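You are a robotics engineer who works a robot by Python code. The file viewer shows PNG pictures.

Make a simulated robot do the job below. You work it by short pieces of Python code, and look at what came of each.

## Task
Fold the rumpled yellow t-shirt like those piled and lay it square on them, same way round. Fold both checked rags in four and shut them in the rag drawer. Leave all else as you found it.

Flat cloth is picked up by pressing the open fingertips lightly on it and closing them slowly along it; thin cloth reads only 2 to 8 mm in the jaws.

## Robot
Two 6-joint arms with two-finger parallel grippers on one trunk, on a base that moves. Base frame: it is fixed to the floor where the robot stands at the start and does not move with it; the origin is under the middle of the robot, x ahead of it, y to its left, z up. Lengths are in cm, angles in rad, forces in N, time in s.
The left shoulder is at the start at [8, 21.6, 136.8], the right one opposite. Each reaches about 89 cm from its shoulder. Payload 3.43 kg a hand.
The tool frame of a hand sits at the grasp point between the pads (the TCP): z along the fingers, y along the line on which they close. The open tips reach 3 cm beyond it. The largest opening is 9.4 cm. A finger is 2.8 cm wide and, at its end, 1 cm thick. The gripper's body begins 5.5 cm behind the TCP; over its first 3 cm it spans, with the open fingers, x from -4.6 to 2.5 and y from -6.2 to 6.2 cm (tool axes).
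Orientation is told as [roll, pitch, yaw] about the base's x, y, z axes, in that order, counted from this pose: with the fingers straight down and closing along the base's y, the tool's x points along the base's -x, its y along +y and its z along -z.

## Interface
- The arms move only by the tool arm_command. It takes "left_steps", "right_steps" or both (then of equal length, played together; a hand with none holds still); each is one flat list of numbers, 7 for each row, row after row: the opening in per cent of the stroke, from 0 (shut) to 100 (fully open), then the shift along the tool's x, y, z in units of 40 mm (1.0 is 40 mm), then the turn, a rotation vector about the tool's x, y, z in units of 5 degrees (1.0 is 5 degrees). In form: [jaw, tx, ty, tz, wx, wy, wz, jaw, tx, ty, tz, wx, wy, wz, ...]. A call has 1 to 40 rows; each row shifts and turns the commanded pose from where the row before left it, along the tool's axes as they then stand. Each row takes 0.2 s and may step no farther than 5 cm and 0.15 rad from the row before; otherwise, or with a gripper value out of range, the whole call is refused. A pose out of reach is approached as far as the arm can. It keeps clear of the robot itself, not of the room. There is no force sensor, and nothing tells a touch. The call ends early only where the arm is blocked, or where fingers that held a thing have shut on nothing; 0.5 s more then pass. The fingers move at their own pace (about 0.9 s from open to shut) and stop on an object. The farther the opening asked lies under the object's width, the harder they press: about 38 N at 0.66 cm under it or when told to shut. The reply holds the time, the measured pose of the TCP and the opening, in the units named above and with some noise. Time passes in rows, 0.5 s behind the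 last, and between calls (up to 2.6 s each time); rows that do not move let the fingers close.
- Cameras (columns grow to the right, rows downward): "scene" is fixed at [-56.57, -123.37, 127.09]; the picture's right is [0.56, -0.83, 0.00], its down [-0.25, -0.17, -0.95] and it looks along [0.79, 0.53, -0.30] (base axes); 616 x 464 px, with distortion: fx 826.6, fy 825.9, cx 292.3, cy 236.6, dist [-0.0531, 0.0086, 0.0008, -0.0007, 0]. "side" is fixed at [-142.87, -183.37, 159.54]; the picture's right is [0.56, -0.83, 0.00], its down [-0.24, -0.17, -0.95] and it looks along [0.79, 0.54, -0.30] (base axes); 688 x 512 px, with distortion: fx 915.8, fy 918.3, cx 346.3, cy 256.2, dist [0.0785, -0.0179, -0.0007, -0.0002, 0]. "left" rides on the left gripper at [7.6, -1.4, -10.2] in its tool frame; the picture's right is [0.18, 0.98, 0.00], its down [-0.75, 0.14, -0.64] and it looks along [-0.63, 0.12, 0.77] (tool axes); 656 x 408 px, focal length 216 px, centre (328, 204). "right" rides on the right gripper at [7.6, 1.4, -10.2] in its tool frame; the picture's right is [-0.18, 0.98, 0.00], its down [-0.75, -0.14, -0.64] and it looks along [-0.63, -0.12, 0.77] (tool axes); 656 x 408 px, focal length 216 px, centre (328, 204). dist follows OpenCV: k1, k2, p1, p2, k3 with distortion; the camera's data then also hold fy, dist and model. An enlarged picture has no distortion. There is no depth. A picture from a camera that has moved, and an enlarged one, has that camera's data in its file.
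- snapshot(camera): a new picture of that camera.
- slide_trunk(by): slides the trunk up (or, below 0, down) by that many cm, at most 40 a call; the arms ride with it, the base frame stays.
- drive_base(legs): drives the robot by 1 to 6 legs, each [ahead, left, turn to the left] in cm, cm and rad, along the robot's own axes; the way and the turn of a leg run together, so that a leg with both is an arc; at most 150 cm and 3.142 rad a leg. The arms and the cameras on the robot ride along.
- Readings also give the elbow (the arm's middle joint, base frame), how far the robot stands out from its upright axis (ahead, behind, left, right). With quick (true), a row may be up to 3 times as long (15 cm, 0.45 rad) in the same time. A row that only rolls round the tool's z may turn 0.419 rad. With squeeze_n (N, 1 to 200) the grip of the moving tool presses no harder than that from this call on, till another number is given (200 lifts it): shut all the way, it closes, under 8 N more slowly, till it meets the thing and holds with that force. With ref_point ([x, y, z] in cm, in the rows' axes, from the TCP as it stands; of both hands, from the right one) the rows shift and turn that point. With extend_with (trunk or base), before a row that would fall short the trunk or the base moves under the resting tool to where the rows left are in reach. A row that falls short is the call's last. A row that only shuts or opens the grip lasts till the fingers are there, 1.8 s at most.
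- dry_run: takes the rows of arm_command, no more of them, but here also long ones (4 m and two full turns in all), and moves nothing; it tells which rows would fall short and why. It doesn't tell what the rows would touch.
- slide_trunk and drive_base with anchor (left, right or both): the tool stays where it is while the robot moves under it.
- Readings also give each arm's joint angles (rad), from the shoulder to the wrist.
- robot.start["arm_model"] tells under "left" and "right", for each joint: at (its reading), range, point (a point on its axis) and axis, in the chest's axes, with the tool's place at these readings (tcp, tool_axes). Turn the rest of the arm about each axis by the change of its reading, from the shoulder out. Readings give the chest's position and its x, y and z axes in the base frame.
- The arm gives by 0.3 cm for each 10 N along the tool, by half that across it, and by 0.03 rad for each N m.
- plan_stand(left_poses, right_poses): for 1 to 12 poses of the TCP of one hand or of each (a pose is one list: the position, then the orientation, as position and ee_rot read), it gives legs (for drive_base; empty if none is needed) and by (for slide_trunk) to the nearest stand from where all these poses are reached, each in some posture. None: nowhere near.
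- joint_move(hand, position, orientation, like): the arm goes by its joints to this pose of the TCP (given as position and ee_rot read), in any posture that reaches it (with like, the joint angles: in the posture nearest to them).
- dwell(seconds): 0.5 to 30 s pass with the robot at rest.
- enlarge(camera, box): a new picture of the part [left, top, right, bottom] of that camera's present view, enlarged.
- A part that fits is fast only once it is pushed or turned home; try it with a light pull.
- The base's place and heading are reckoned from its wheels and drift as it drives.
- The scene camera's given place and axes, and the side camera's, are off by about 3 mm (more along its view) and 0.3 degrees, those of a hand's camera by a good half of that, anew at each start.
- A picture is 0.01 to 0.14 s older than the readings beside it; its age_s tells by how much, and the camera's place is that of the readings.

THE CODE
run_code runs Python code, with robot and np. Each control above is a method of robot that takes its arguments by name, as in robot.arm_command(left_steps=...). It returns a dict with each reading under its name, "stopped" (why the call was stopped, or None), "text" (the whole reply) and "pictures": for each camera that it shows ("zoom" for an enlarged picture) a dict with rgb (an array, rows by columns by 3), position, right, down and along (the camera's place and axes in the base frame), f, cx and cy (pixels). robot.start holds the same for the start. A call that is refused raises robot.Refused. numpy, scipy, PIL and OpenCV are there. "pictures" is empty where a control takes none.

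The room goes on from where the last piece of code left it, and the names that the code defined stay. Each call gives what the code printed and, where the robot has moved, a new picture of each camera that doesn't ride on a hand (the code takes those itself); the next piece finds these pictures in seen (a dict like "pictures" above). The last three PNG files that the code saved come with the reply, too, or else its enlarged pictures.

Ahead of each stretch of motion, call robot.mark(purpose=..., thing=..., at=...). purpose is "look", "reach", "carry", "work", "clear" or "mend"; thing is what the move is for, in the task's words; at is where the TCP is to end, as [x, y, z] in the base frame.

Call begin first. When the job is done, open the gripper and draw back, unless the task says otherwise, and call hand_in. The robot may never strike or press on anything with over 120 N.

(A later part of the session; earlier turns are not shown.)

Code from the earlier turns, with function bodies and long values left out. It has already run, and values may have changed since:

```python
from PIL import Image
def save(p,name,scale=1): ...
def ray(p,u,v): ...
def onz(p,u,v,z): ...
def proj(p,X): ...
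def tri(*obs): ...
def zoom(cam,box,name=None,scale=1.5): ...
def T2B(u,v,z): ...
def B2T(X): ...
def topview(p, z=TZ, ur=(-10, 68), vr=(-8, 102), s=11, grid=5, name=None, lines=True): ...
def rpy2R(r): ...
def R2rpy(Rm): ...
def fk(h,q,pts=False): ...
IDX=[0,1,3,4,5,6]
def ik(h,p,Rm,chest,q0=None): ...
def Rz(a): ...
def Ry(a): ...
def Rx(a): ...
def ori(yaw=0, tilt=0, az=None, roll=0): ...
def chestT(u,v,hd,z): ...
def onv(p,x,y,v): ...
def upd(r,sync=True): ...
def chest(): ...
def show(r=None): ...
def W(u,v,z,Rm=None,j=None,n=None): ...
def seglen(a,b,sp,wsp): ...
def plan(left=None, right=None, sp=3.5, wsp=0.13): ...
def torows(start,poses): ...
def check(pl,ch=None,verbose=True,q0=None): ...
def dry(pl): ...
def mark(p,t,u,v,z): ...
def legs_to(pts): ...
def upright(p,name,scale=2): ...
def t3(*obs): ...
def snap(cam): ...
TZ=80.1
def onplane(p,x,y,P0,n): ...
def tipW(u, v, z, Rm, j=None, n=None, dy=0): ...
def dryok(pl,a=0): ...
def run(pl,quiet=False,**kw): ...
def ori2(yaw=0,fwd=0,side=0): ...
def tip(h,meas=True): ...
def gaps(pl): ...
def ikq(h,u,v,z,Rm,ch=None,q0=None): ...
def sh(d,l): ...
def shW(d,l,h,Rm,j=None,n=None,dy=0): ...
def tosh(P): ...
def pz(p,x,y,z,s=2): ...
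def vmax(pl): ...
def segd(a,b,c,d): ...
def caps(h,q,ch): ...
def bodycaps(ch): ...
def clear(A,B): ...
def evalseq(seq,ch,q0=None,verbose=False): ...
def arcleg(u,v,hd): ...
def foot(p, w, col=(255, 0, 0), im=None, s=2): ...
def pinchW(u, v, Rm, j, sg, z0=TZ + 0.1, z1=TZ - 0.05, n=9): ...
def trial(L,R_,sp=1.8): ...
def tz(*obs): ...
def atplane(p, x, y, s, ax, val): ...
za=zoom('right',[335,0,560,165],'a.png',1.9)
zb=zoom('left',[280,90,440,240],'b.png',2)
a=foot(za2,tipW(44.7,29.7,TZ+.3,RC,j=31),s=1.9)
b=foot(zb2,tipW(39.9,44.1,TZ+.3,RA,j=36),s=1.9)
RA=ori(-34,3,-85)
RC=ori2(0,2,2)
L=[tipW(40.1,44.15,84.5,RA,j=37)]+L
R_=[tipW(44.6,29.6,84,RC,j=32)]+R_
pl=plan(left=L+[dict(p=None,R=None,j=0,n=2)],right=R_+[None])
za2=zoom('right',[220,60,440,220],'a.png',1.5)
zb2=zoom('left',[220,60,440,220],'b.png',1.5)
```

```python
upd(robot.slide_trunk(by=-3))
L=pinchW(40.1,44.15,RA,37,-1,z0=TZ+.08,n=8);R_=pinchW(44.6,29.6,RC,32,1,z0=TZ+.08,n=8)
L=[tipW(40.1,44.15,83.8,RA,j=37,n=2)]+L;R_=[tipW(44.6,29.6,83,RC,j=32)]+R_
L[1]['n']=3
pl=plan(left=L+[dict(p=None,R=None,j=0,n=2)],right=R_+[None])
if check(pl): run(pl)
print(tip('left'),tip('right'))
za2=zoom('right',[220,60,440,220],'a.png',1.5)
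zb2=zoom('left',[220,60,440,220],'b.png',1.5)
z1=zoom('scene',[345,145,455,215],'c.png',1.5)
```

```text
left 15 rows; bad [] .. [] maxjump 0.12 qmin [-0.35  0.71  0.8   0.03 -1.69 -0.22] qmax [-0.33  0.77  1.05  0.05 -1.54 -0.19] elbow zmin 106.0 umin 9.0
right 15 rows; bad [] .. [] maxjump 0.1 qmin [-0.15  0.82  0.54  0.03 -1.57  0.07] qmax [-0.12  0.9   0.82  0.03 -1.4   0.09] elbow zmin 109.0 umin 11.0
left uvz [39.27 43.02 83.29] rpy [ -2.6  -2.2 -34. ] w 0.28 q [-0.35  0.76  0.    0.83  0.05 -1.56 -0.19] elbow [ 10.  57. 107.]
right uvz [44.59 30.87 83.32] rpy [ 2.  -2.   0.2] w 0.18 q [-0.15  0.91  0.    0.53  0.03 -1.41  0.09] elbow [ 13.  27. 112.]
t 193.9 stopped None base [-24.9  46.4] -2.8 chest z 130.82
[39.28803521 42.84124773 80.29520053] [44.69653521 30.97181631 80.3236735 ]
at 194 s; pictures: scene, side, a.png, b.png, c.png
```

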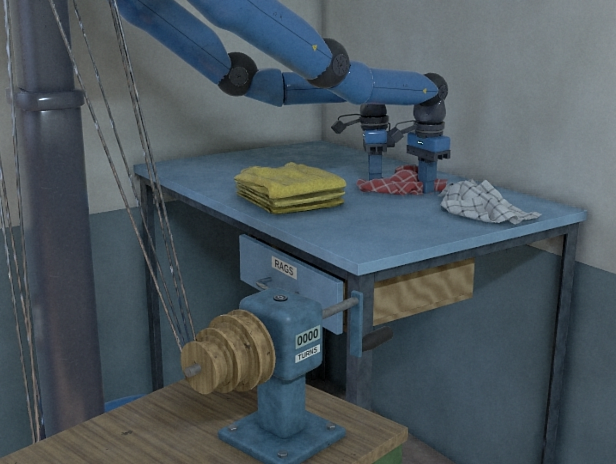

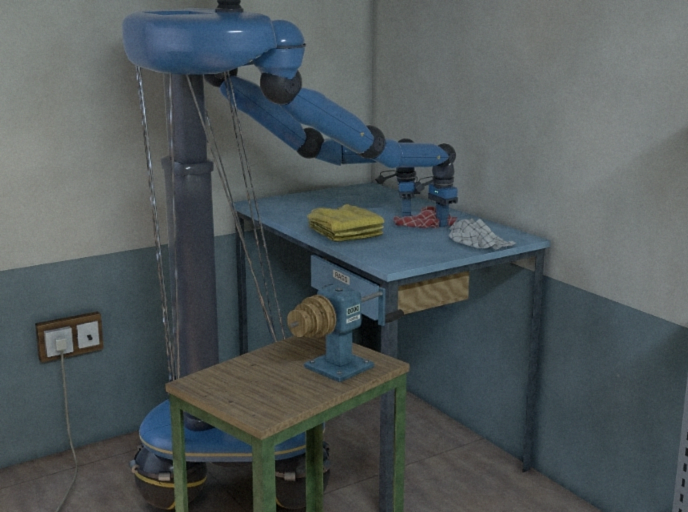

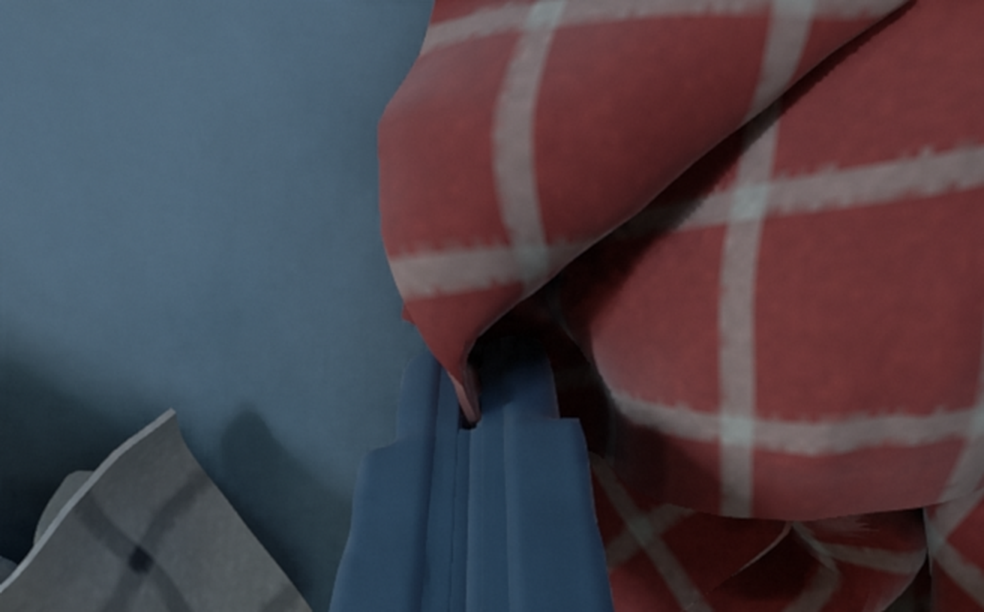

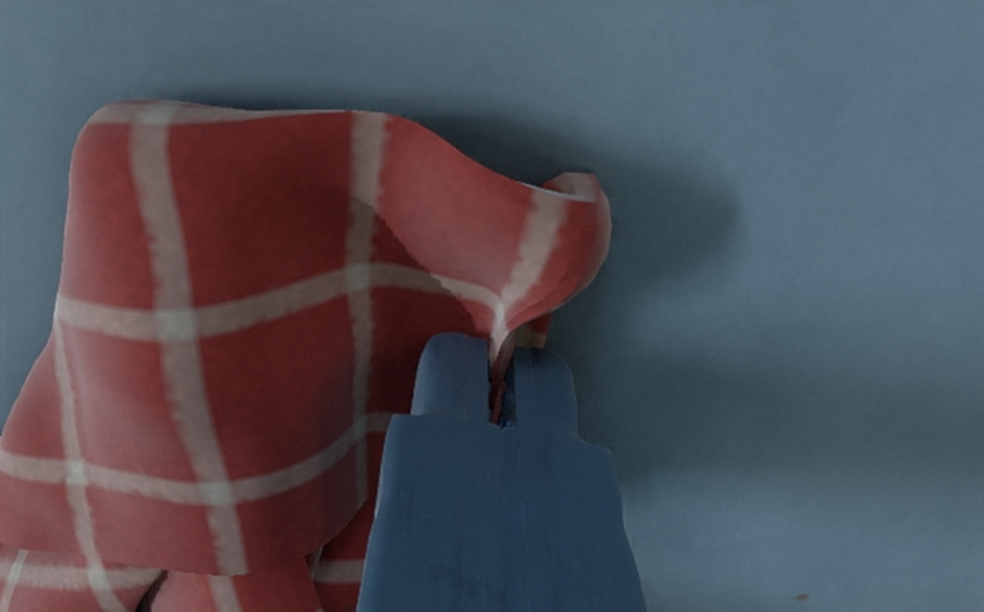

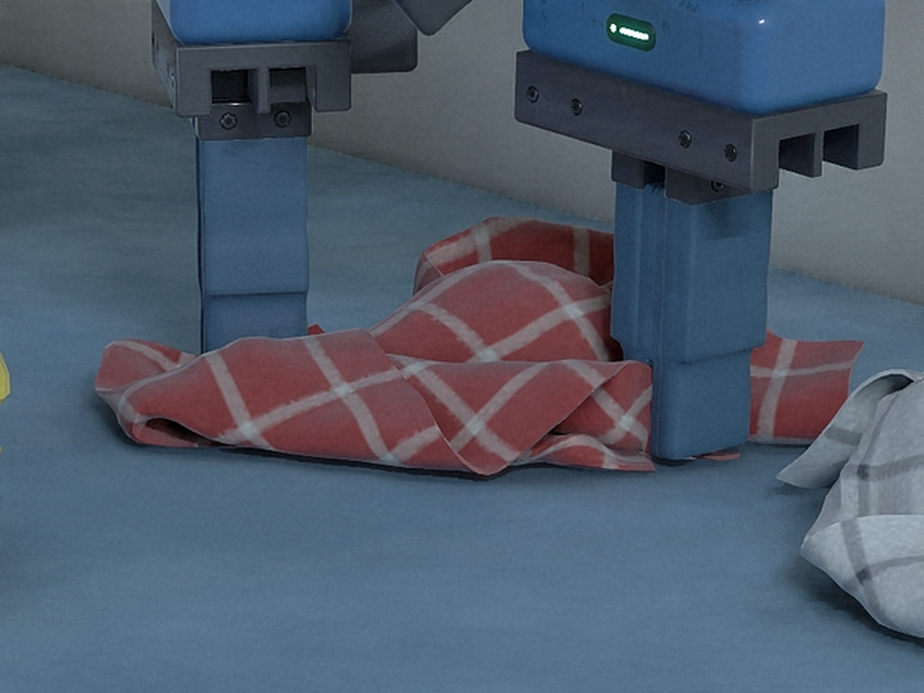

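```python
mark('work','red checked rag',42,48,115)
L=[tipW(39.4,43.6,84,RA,n=3),tipW(40.5,50,91,ori(-26,10,-10)),tipW(41.5,57,97,ori(-18,20,-5))]
R_=[tipW(44.4,31.3,84,ori2(-3,4,0)),tipW(43,33.5,91,ori2(-20,12,0)),tipW(42,36,97,ori2(-40,22,0))]
pl=plan(left=L,right=R_,sp=2.8)
print(gaps(pl))
if check(pl): run(pl,quiet=True)
r=robot.slide_trunk(by=16);upd(r);show()
pl_=snap('left');pr_=snap('right')
save(pr_,'a.png',1.5);save(pl_,'b.png',1.5)
z1=zoom('scene',[290,20,500,220],'c.png',2)
```

```text
[13.1 13.2 13.3 14.  14.9 15.7 16.7 17.7 18.8 19.9 21. ]
left 11 rows; bad [] .. [] maxjump 0.13 qmin [-0.35  0.57  0.87 -0.04 -1.89 -0.2 ] qmax [-0.14  0.75  1.66  0.05 -1.6  -0.14] elbow zmin 102.0 umin 7.0
right 11 rows; bad [] .. [] maxjump 0.14 qmin [-0.28  0.62  0.65 -0.09 -1.81  0.12] qmax [-0.15  0.86  1.56  0.02 -1.47  0.89] elbow zmin 104.0 umin 6.0
left uvz [ 40.57  57.12 115.59] rpy [  4.5 -19.5 -18.9] w 0.28 q [-0.14  0.57  0.    1.67 -0.03 -1.89 -0.14] elbow [  7.  63. 118.]
right uvz [ 40.9   36.07 115.72] rpy [ 14.5 -16.6 -42.1] w 0.18 q [-0.28  0.62  0.    1.56 -0.09 -1.81  0.89] elbow [  6.  30. 120.]
t 199.5 stopped None base [-24.9  46.4] -2.8 chest z 146.77
at 200 s; pictures: scene, side, a.png, b.png, c.png
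```

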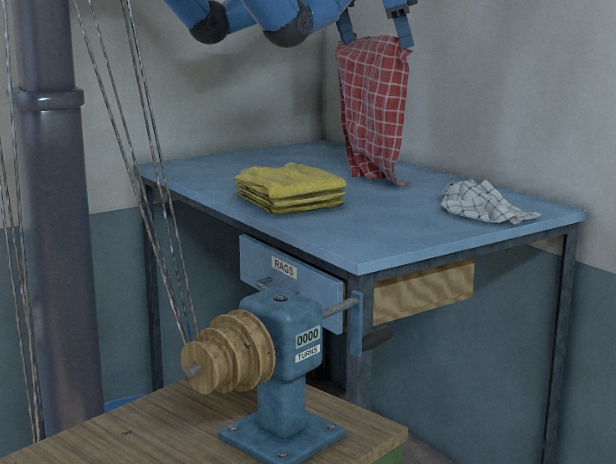

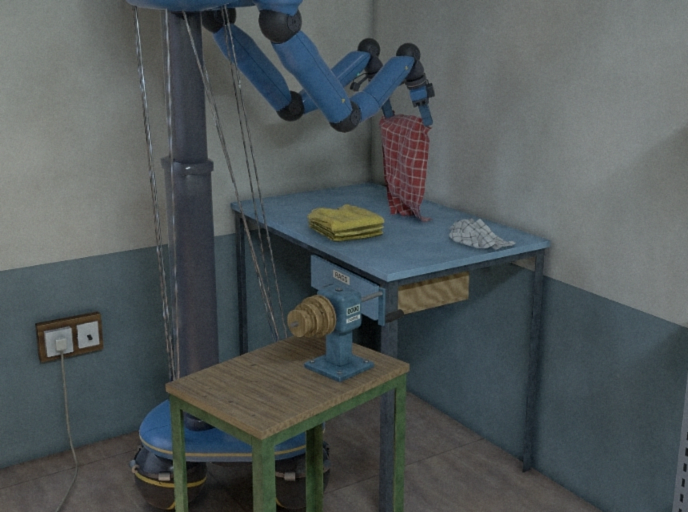

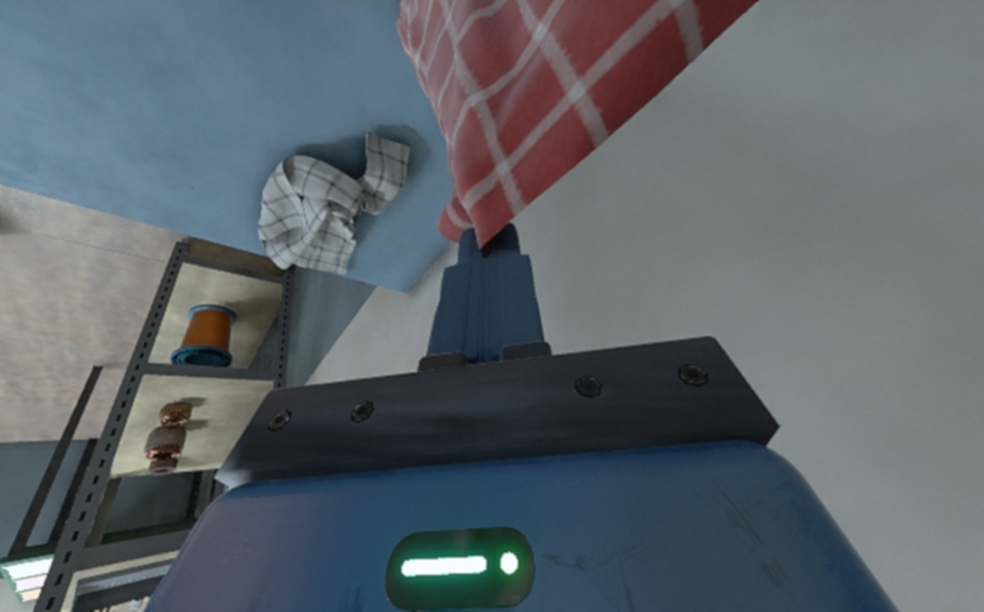

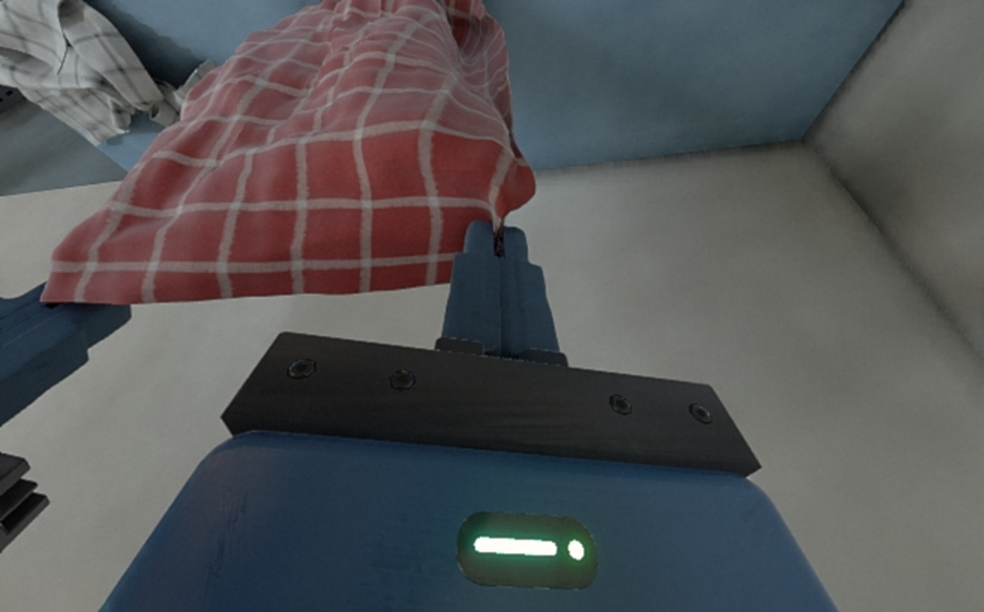

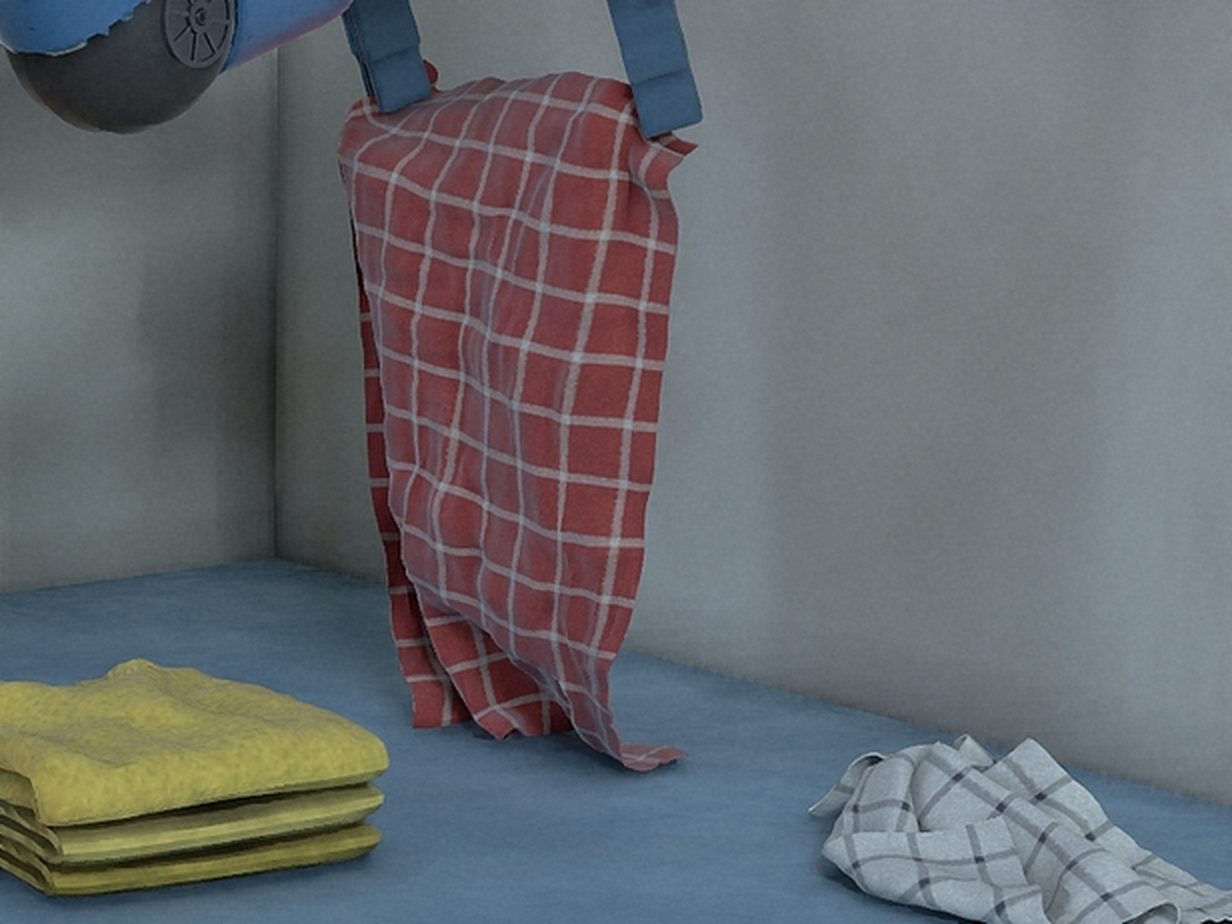

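```python
AL=-20.;CC=np.array([22.,73.])
def rg(s,t,al=None,C=None):
    al=np.radians(AL if al is None else al);C=CC if C is None else C
    return C+s*np.array([np.cos(al),np.sin(al)])+t*np.array([-np.sin(al),np.cos(al)])
def shoulder(h,ch): return B2T(ch[0]+ch[1]@np.array([8,21.6 if h=='left' else -21.6,-6.5]))
def mintilt(h,u,v,z,yaw,ch,lo=0):
    S=shoulder(h,ch);az=np.degrees(np.arctan2(v-S[1],u-S[0]));q0=np.array([0,.5,0,1.5,0,-1.6,0.])
    for t in range(lo,66,4):
        Rm=ori(yaw,t,az);q,e=ik(h,T2B(u,v,z)-3*Rm[:,2],Rm,ch,q0)
        if e<.05 and q[5]>-1.95 and .35<q[3]<2.4: return t,round(az),q[IDX].round(2).tolist(),round(clear(caps(h,q,ch)[1:],bodycaps(ch)),1)
    return None
for st in ((-29,61,15,150),(-29,61,15,143),(-29,61,15,138),(-33,61,15,143)):
    ch=chestT(*st);print(st)
    for s,zz in ((22,117),(5,107),(-15,96),(-2,94),(7.3,81.3)):
        print('  ',s,zz,'L',mintilt('left',*rg(s,10.7),zz,-38,ch),'R',mintilt('right',*rg(s,-10.7),zz,-60,ch))
```

```text
(-29, 61, 15, 150)
   22 117 L (16, -7, [-0.38, 1.22, 0.43, 0.0, -1.37, -0.55], np.float64(24.7)) R (20, 14, [0.03, 0.54, 1.75, 0.0, -1.94, 1.28], np.float64(15.4))
   5 107 L (0, -3, [-0.31, 0.69, 1.19, -0.0, -1.88, -0.62], np.float64(15.4)) R (16, 26, [-0.19, 0.13, 2.04, 0.0, -1.9, 1.5], np.float64(3.7))
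   -15 96 L (0, 6, [-0.15, 0.1, 1.76, -0.0, -1.85, -0.77], np.float64(3.7)) R (0, 52, [-0.65, -0.07, 1.94, 0.0, -1.87, 1.96], np.float64(-0.5))
   -2 94 L (0, 0, [-0.27, 0.44, 1.21, -0.0, -1.65, -0.66], np.float64(9.2)) R (0, 34, [-0.32, 0.09, 1.7, 0.0, -1.79, 1.63], np.float64(2.5))
   7.3 81.3 L (28, -3, [-0.32, 0.61, 0.38, 0.0, -0.5, -0.61], np.float64(13.3)) R (0, 24, [-0.16, 0.33, 0.97, 0.0, -1.3, 1.47], np.float64(7.6))
(-29, 61, 15, 143)
   22 117 L (16, -7, [-0.38, 1.25, 0.58, 0.0, -1.55, -0.55], np.float64(25.0)) R (32, 14, [0.03, 0.54, 1.96, 0.0, -1.94, 1.28], np.float64(15.0))
   5 107 L (12, -3, [-0.31, 0.61, 1.54, 0.0, -1.95, -0.62], np.float64(13.2)) R (28, 26, [-0.19, 0.11, 2.27, 0.0, -1.89, 1.5], np.float64(3.2))
   -15 96 L (8, 6, [-0.15, 0.06, 2.02, 0.0, -1.94, -0.77], np.float64(3.3)) R (12, 52, [-0.65, -0.15, 2.23, 0.0, -1.87, 1.96], np.float64(-0.4))
   -2 94 L (0, 0, [-0.27, 0.45, 1.41, -0.0, -1.86, -0.66], np.float64(9.3)) R (4, 34, [-0.32, 0.08, 1.93, 0.0, -1.94, 1.63], np.float64(2.2))
   7.3 81.3 L (8, -3, [-0.32, 0.78, 0.4, 0.0, -1.05, -0.61], np.float64(17.4)) R (0, 24, [-0.16, 0.27, 1.29, 0.0, -1.55, 1.47], np.float64(5.8))
(-29, 61, 15, 138)
   22 117 L (16, -7, [-0.38, 1.32, 0.59, 0.0, -1.63, -0.55], np.float64(25.7)) R (40, 14, [0.03, 0.56, 2.07, 0.0, -1.93, 1.28], np.float64(15.3))
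   5 107 L (24, -3, [-0.31, 0.55, 1.78, 0.0, -1.92, -0.62], np.float64(11.4)) R None
   -15 96 L (20, 6, [-0.15, -0.01, 2.24, 0.0, -1.87, -0.77], np.float64(3.2)) R (60, 52, [-0.65, -0.67, 2.37, 0.01, -0.65, 1.95], np.float64(0.8))
   -2 94 L (8, 0, [-0.27, 0.4, 1.65, 0.0, -1.91, -0.66], np.float64(7.6)) R (16, 34, [-0.32, 0.0, 2.16, 0.0, -1.89, 1.63], np.float64(2.0))
   7.3 81.3 L (0, -3, [-0.32, 0.88, 0.39, -0.0, -1.27, -0.61], np.float64(19.4)) R (0, 24, [-0.16, 0.26, 1.46, 0.0, -1.71, 1.47], np.float64(5.4))
(-33, 61, 15, 143)
   22 117 L (28, -6, [-0.37, 1.19, 0.65, 0.0, -1.35, -0.56], np.float64(24.4)) R (28, 13, [0.04, 0.66, 1.75, 0.0, -1.92, 1.27], np.float64(18.5))
   5 107 L (0, -2, [-0.3, 0.88, 1.05, -0.0, -1.93, -0.62], np.float64(19.7)) R (24, 24, [-0.16, 0.24, 2.12, 0.0, -1.94, 1.47], np.float64(5.3))
   -15 96 L (8, 6, [-0.16, 0.16, 1.89, 0.0, -1.91, -0.76], np.float64(4.0)) R (12, 47, [-0.56, -0.08, 2.16, 0.0, -1.88, 1.87], np.float64(0.3))
   -2 94 L (0, 0, [-0.26, 0.57, 1.2, -0.0, -1.78, -0.66], np.float64(12.6)) R (4, 31, [-0.27, 0.17, 1.82, 0.0, -1.92, 1.58], np.float64(3.1))
   7.3 81.3 L (20, -3, [-0.31, 0.77, 0.39, 0.0, -0.81, -0.61], np.float64(17.1)) R (0, 22, [-0.12, 0.39, 1.11, 0.0, -1.5, 1.43], np.float64(9.1))
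at 200 s; pictures: none, as the robot has not moved
```

```python
mark('carry','red checked rag',42,70,120)
L=[tipW(43,56.6,115.5,ori(-23,22,-8)),tipW(49.8,53.8,117.5,ori(-47,24,-12))]
R_=[tipW(41.6,35.5,115.5,ori(-45,25,2)),tipW(39.5,35,117.5,ori(-69,28,8))]
pl=plan(left=L,right=R_,sp=2.2,wsp=.1)
print(gaps(pl))
if check(pl) and run(pl,quiet=True):
    r=robot.drive_base(legs=[arcleg(-28,61,6)]);upd(r);show()
print(tip('left'),tip('right'))
pl_=snap('left');pr_=snap('right')
save(pr_,'a.png',1.5);save(pl_,'b.png',1.5)
z1=zoom('scene',[220,10,430,210],'c.png',2)
```

```text
[21.  21.1 20.9 20.8 20.8 21.1 21.4]
left 7 rows; bad [] .. [] maxjump 0.08 qmin [-0.15  0.59  1.36 -0.03 -1.9  -0.62] qmax [-0.14  0.8   1.66  0.   -1.75 -0.18] elbow zmin 119.0 umin 8.0
right 7 rows; bad [] .. [] maxjump 0.08 qmin [-0.27  0.56  1.61 -0.08 -1.88  0.93] qmax [-0.25  0.61  1.81 -0.03 -1.83  1.39] elbow zmin 118.0 umin 4.0
left uvz [ 43.43  79.75 120.35] rpy [ 13.8 -19.5 -40.7] w 0.28 q [-0.15  0.8   0.    1.36  0.01 -1.75 -0.62] elbow [  7.  82. 124.]
right uvz [ 36.14  59.28 120.21] rpy [ 27.9  -5.8 -61.9] w 0.18 q [-0.25  0.56  0.    1.82 -0.02 -1.88  1.39] elbow [  4.  48. 118.]
t 204.4 stopped None base [-27.7  60.8] 5.6 chest z 146.78
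[ 44.63246459  79.65635347 117.60347344] [ 37.50602645  59.70741282 117.57228878]
at 206 s; pictures: scene, side, a.png, b.png, c.png
```

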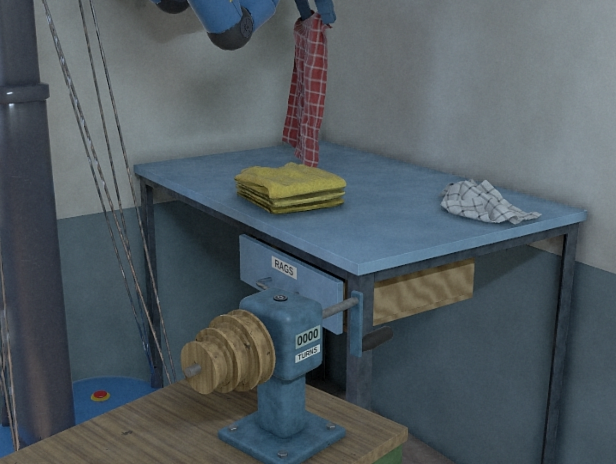

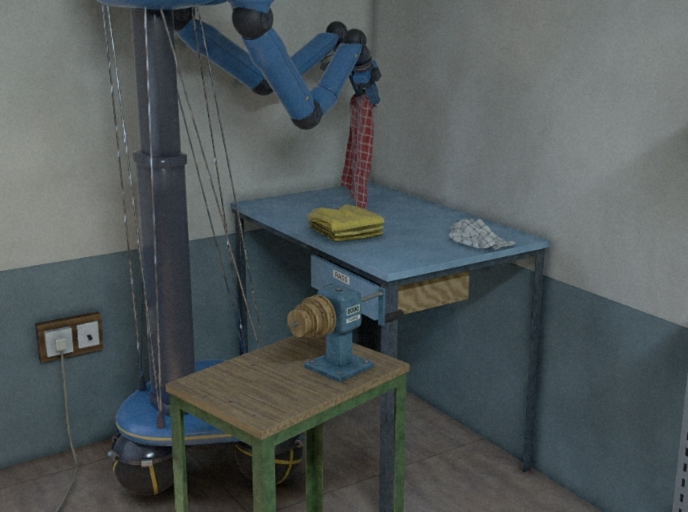

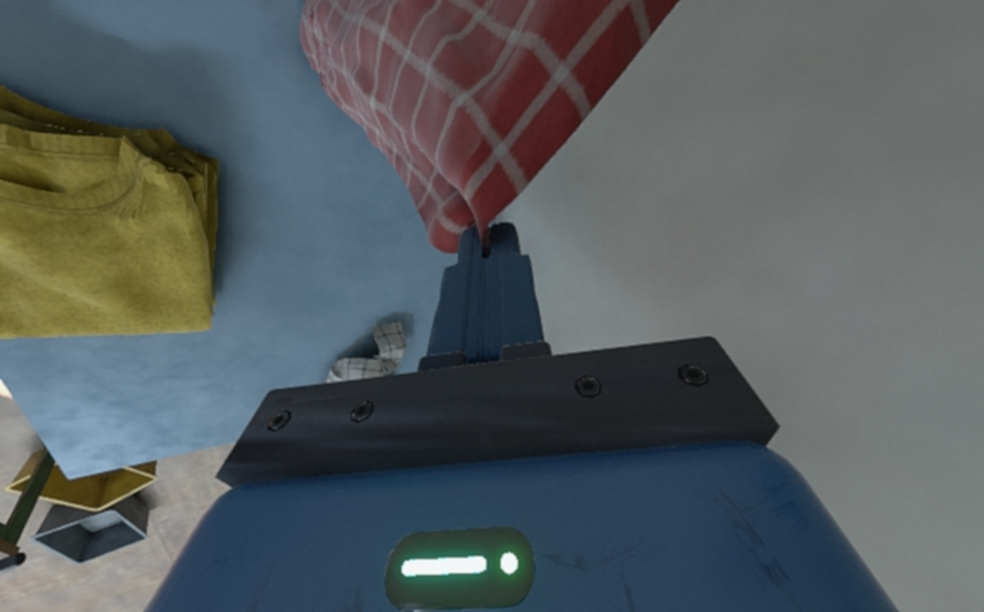

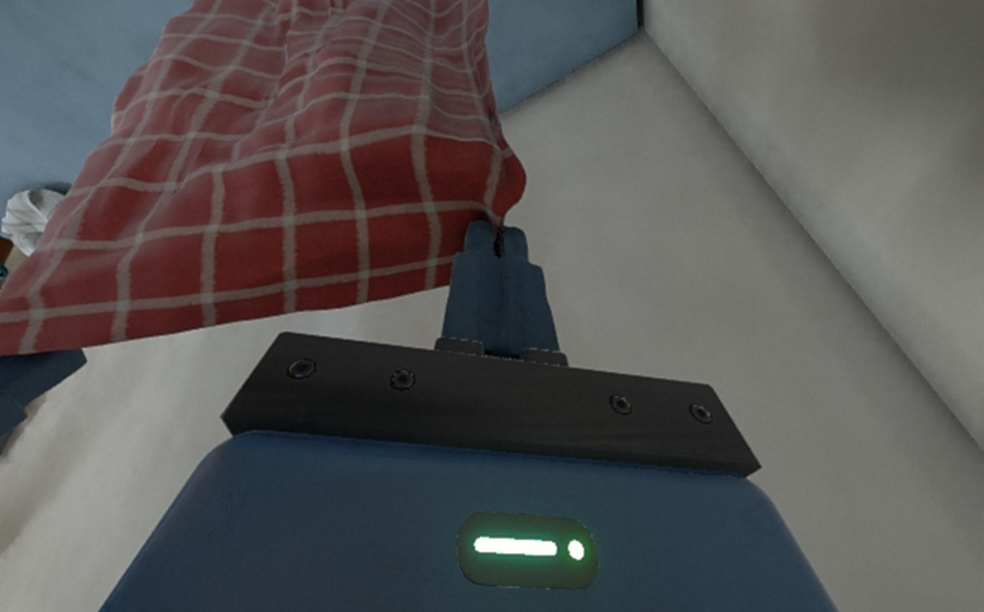

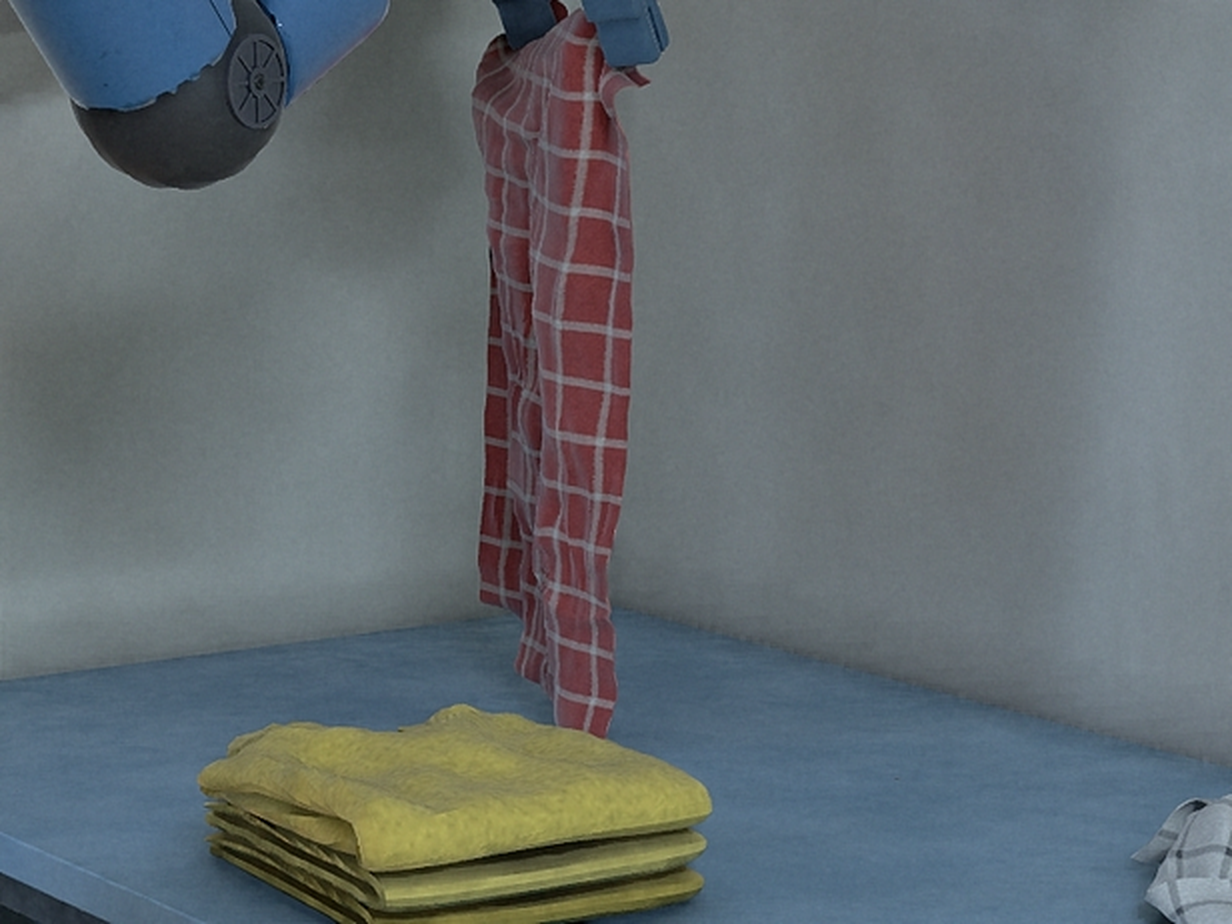

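```python
zs=zoom('side',[300,80,440,230],'a.png',2)
for n,(x,y,vv) in dict(left=(482,600,80),mid=(518,672,70),right=(607,737,60),rtop=(648,80,58.5),ltop=(478,90,80)).items(): print(n,atplane(z1,x,y,2,1,vv))
print(np.round(rg(22,10.7),1),np.round(rg(22,-10.7),1))
```

```text
left [41.3 80.  84.8]
mid [37.  70.  82.6]
right [36.1 60.  80.8]
rtop [ 37.2  58.5 116.1]
ltop [ 41.   80.  114.5]
[46.3 75.5] [39.  55.4]
at 209 s; pictures: a.png
```

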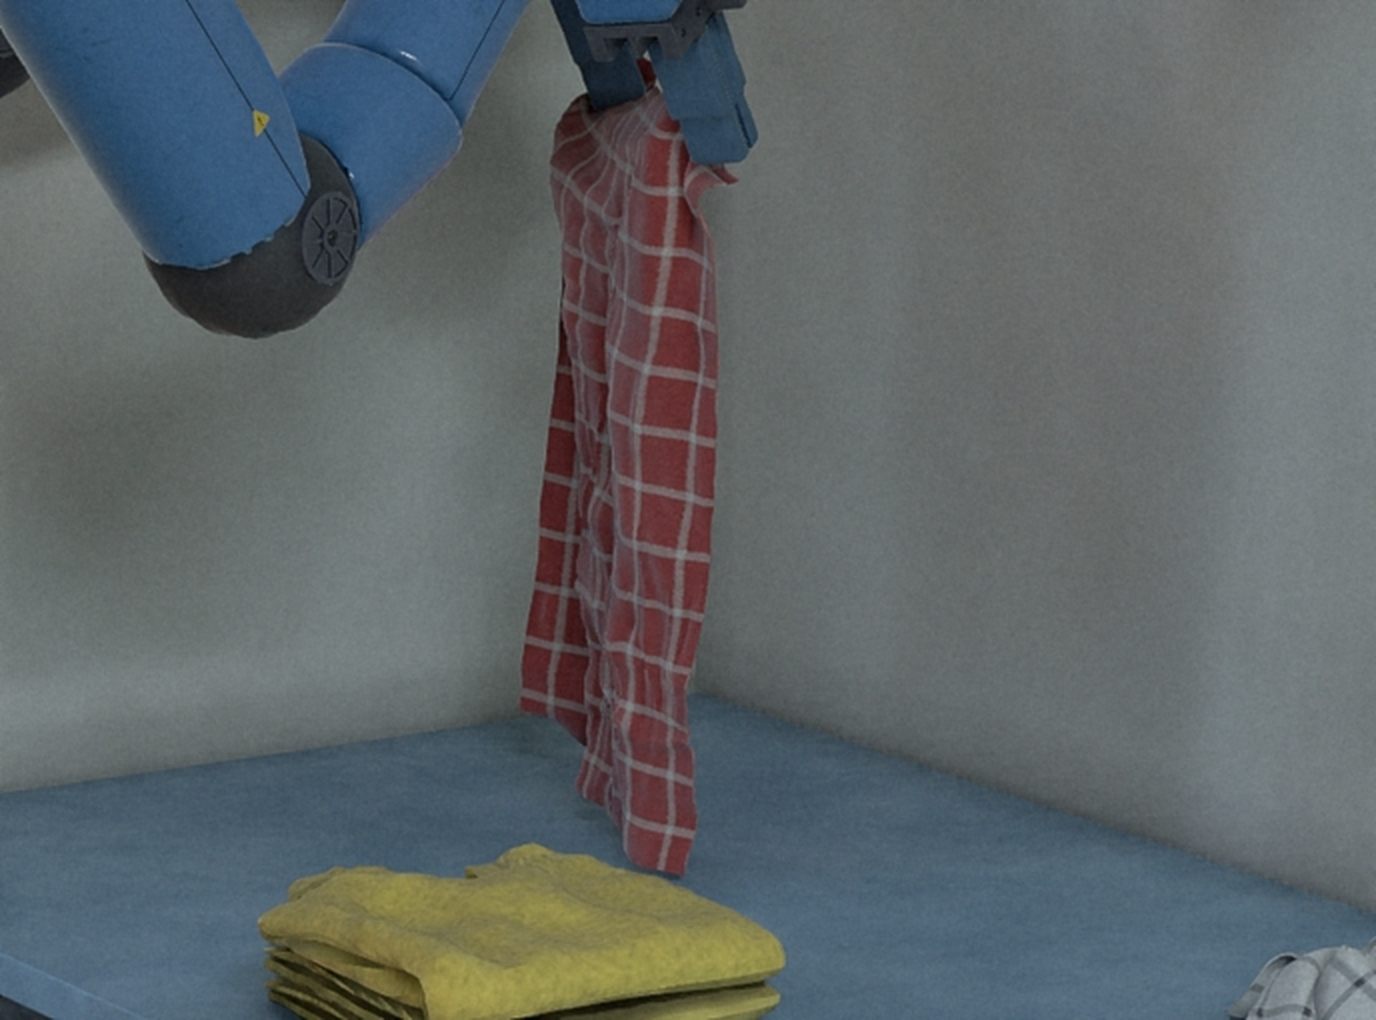

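```python
CC=np.array([22.,73.])
mark('work','red checked rag',7,78,98)
path=[(16.5,3,112,22,24),(8.5,1.8,104.5,14,16),(-1,.6,99,6,10),(-9,0,97,4,9),(-16,0,96.5,6,10)]
L=[tipW(*rg(s,t+10.6),z-2.4,ori(-38,tl,0)) for s,t,z,tl,tr in path]
R_=[tipW(*rg(s,t-10.6),z,ori(-58,tr,20)) for s,t,z,tl,tr in path]
pl=plan(left=L,right=R_,sp=2.2)
print(gaps(pl))
if check(pl): run(pl)
pl_=snap('left');pr_=snap('right')
save(pr_,'a.png',1.5);save(pl_,'b.png',1.5)
z1=zoom('scene',[130,70,340,210],'c.png',2)
```

```text
[21.2 21.2 21.3 21.3 21.3 21.3 21.3 21.3 21.3 21.3 21.3 21.3 21.3 21.3
 21.3 21.3 21.3 21.3 21.3 21.3 21.3 21.3]
left 22 rows; bad [] .. [] maxjump 0.05 qmin [-0.16 -0.12  1.37 -0.02 -1.84 -0.83] qmax [ 0.07  0.77  2.04  0.02 -1.65 -0.61] elbow zmin 110.0 umin -23.0
right 22 rows; bad [] .. [] maxjump 0.06 qmin [-0.91 -0.07  1.8  -0.11 -1.87  1.38] qmax [-0.25  0.53  2.05 -0.01 -1.84  1.98] elbow zmin 110.0 umin -17.0
left uvz [10.29 88.18 97.16] rpy [  3.5  -4.6 -38.4] w 0.28 q [ 0.07 -0.12  0.    2.04  0.02 -1.82 -0.83] elbow [-22.  83. 110.]
right uvz [ 2.93 68.23 99.54] rpy [ 10.2  -1.8 -58.7] w 0.18 q [-0.91 -0.07  0.    2.06 -0.11 -1.84  1.99] elbow [-17.  41. 110.]
t 213.8 stopped None base [-27.7  60.7] 5.5 chest z 146.78
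at 214 s; pictures: scene, side, a.png, b.png, c.png
```

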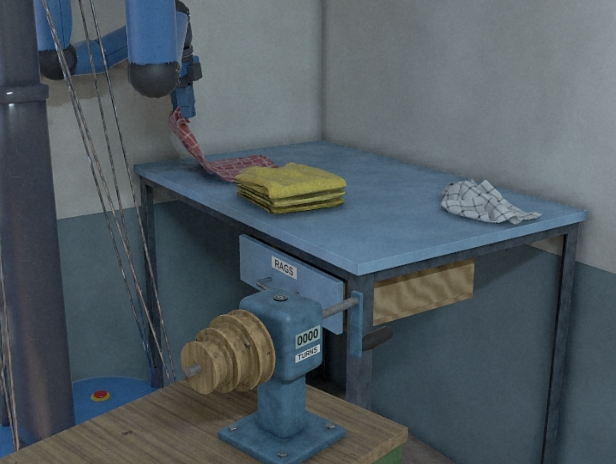

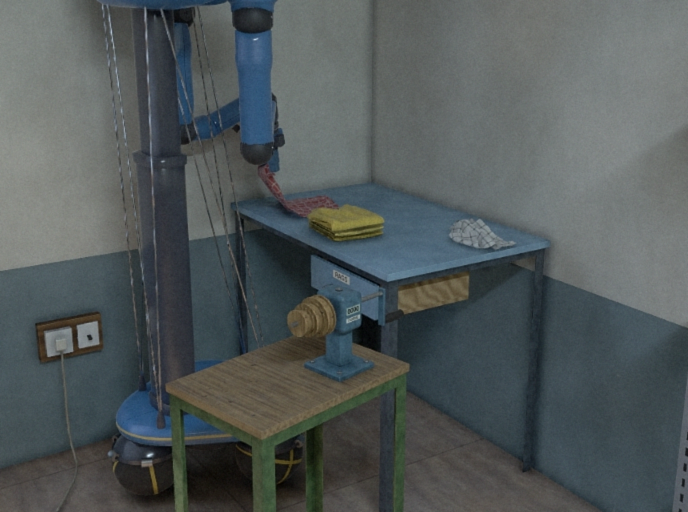

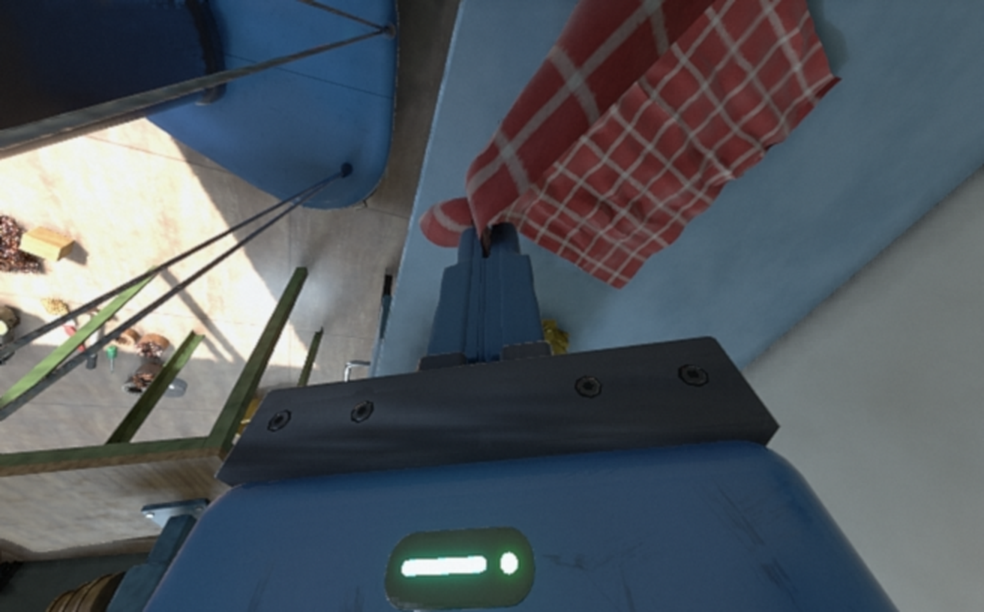

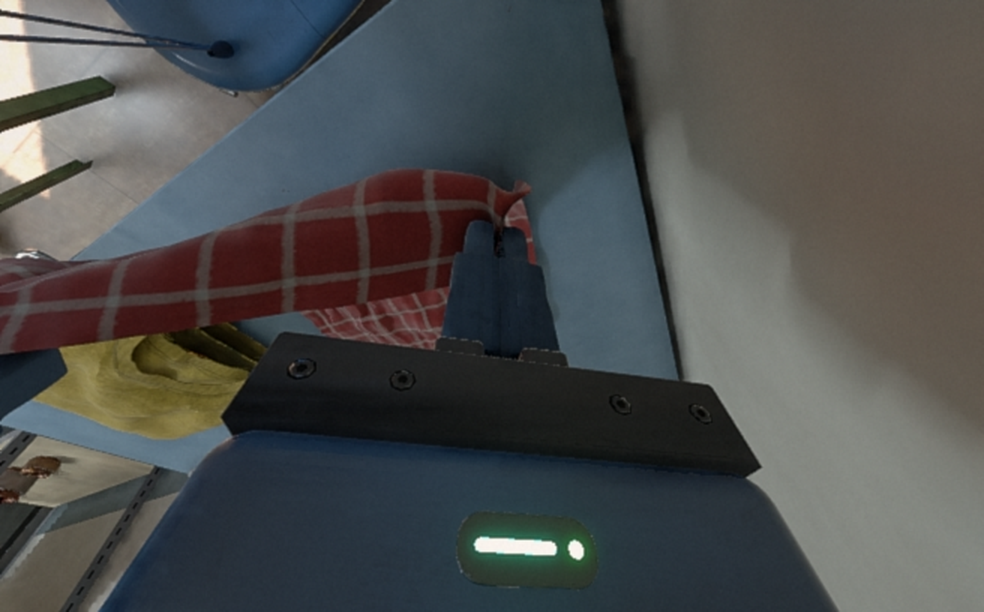

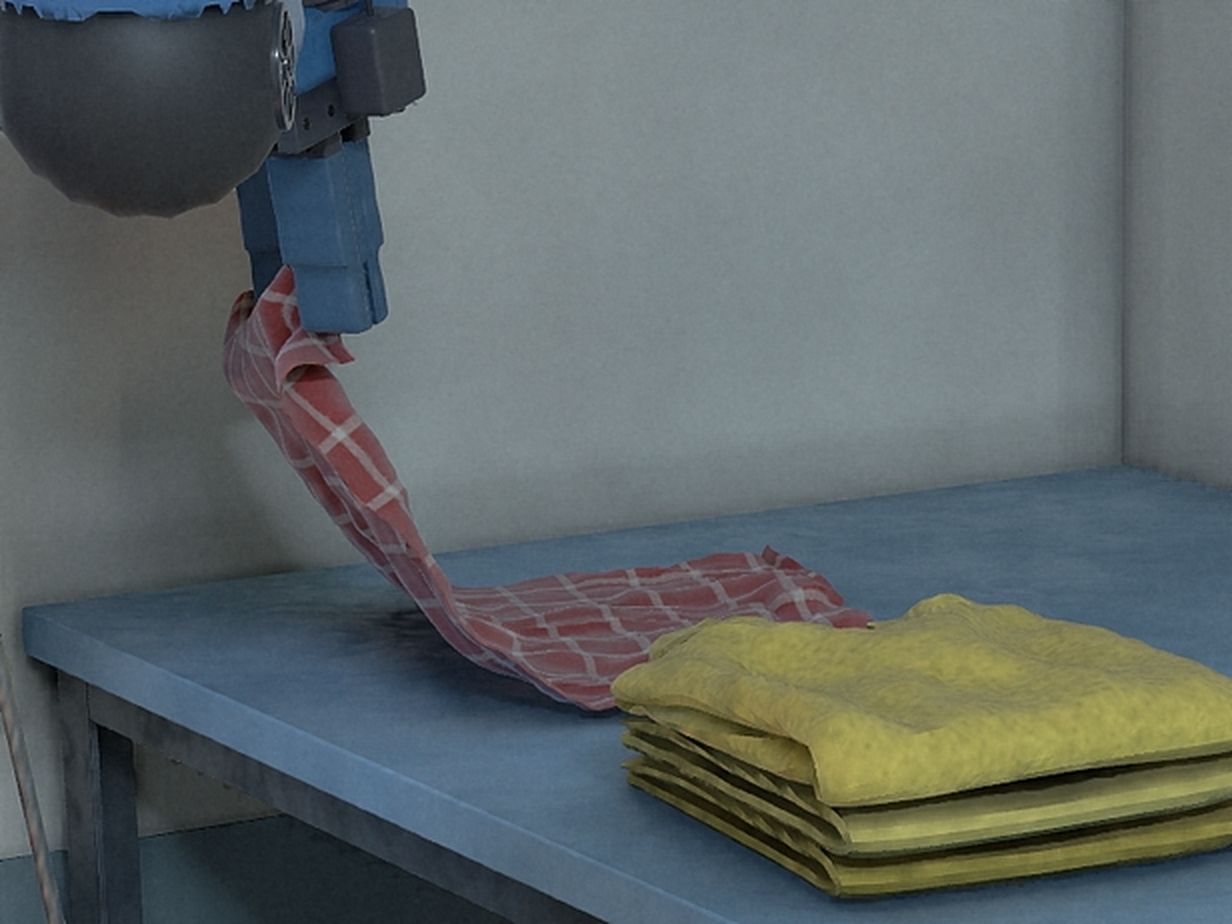

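```python
topview(pr_,z=80.4,ur=(4,44),vr=(52,96),s=22,grid=2,name='a.png')
za=zoom('right',[290,0,590,210],'b.png',2)
print('far-left',pz(pr_,840,78,80.6,1.5),tz((pr_,840,78,1.5),(z1,770,546,2)),'far-right',pz(pr_,620,289,80.3,1.5),pz(pl_,300,313,80.3,1.5))
zb=zoom('left',[260,90,400,210],'c.png',1.5)
```

```text
far-left [33.8 85.1 80.6] (array([33.23, 85.05, 80.89]), array([0.16, 0.16])) far-right [27.5 59.6 80.3] [16.5 61.3 80.3]
at 214 s; pictures: a.png, b.png, c.png
```

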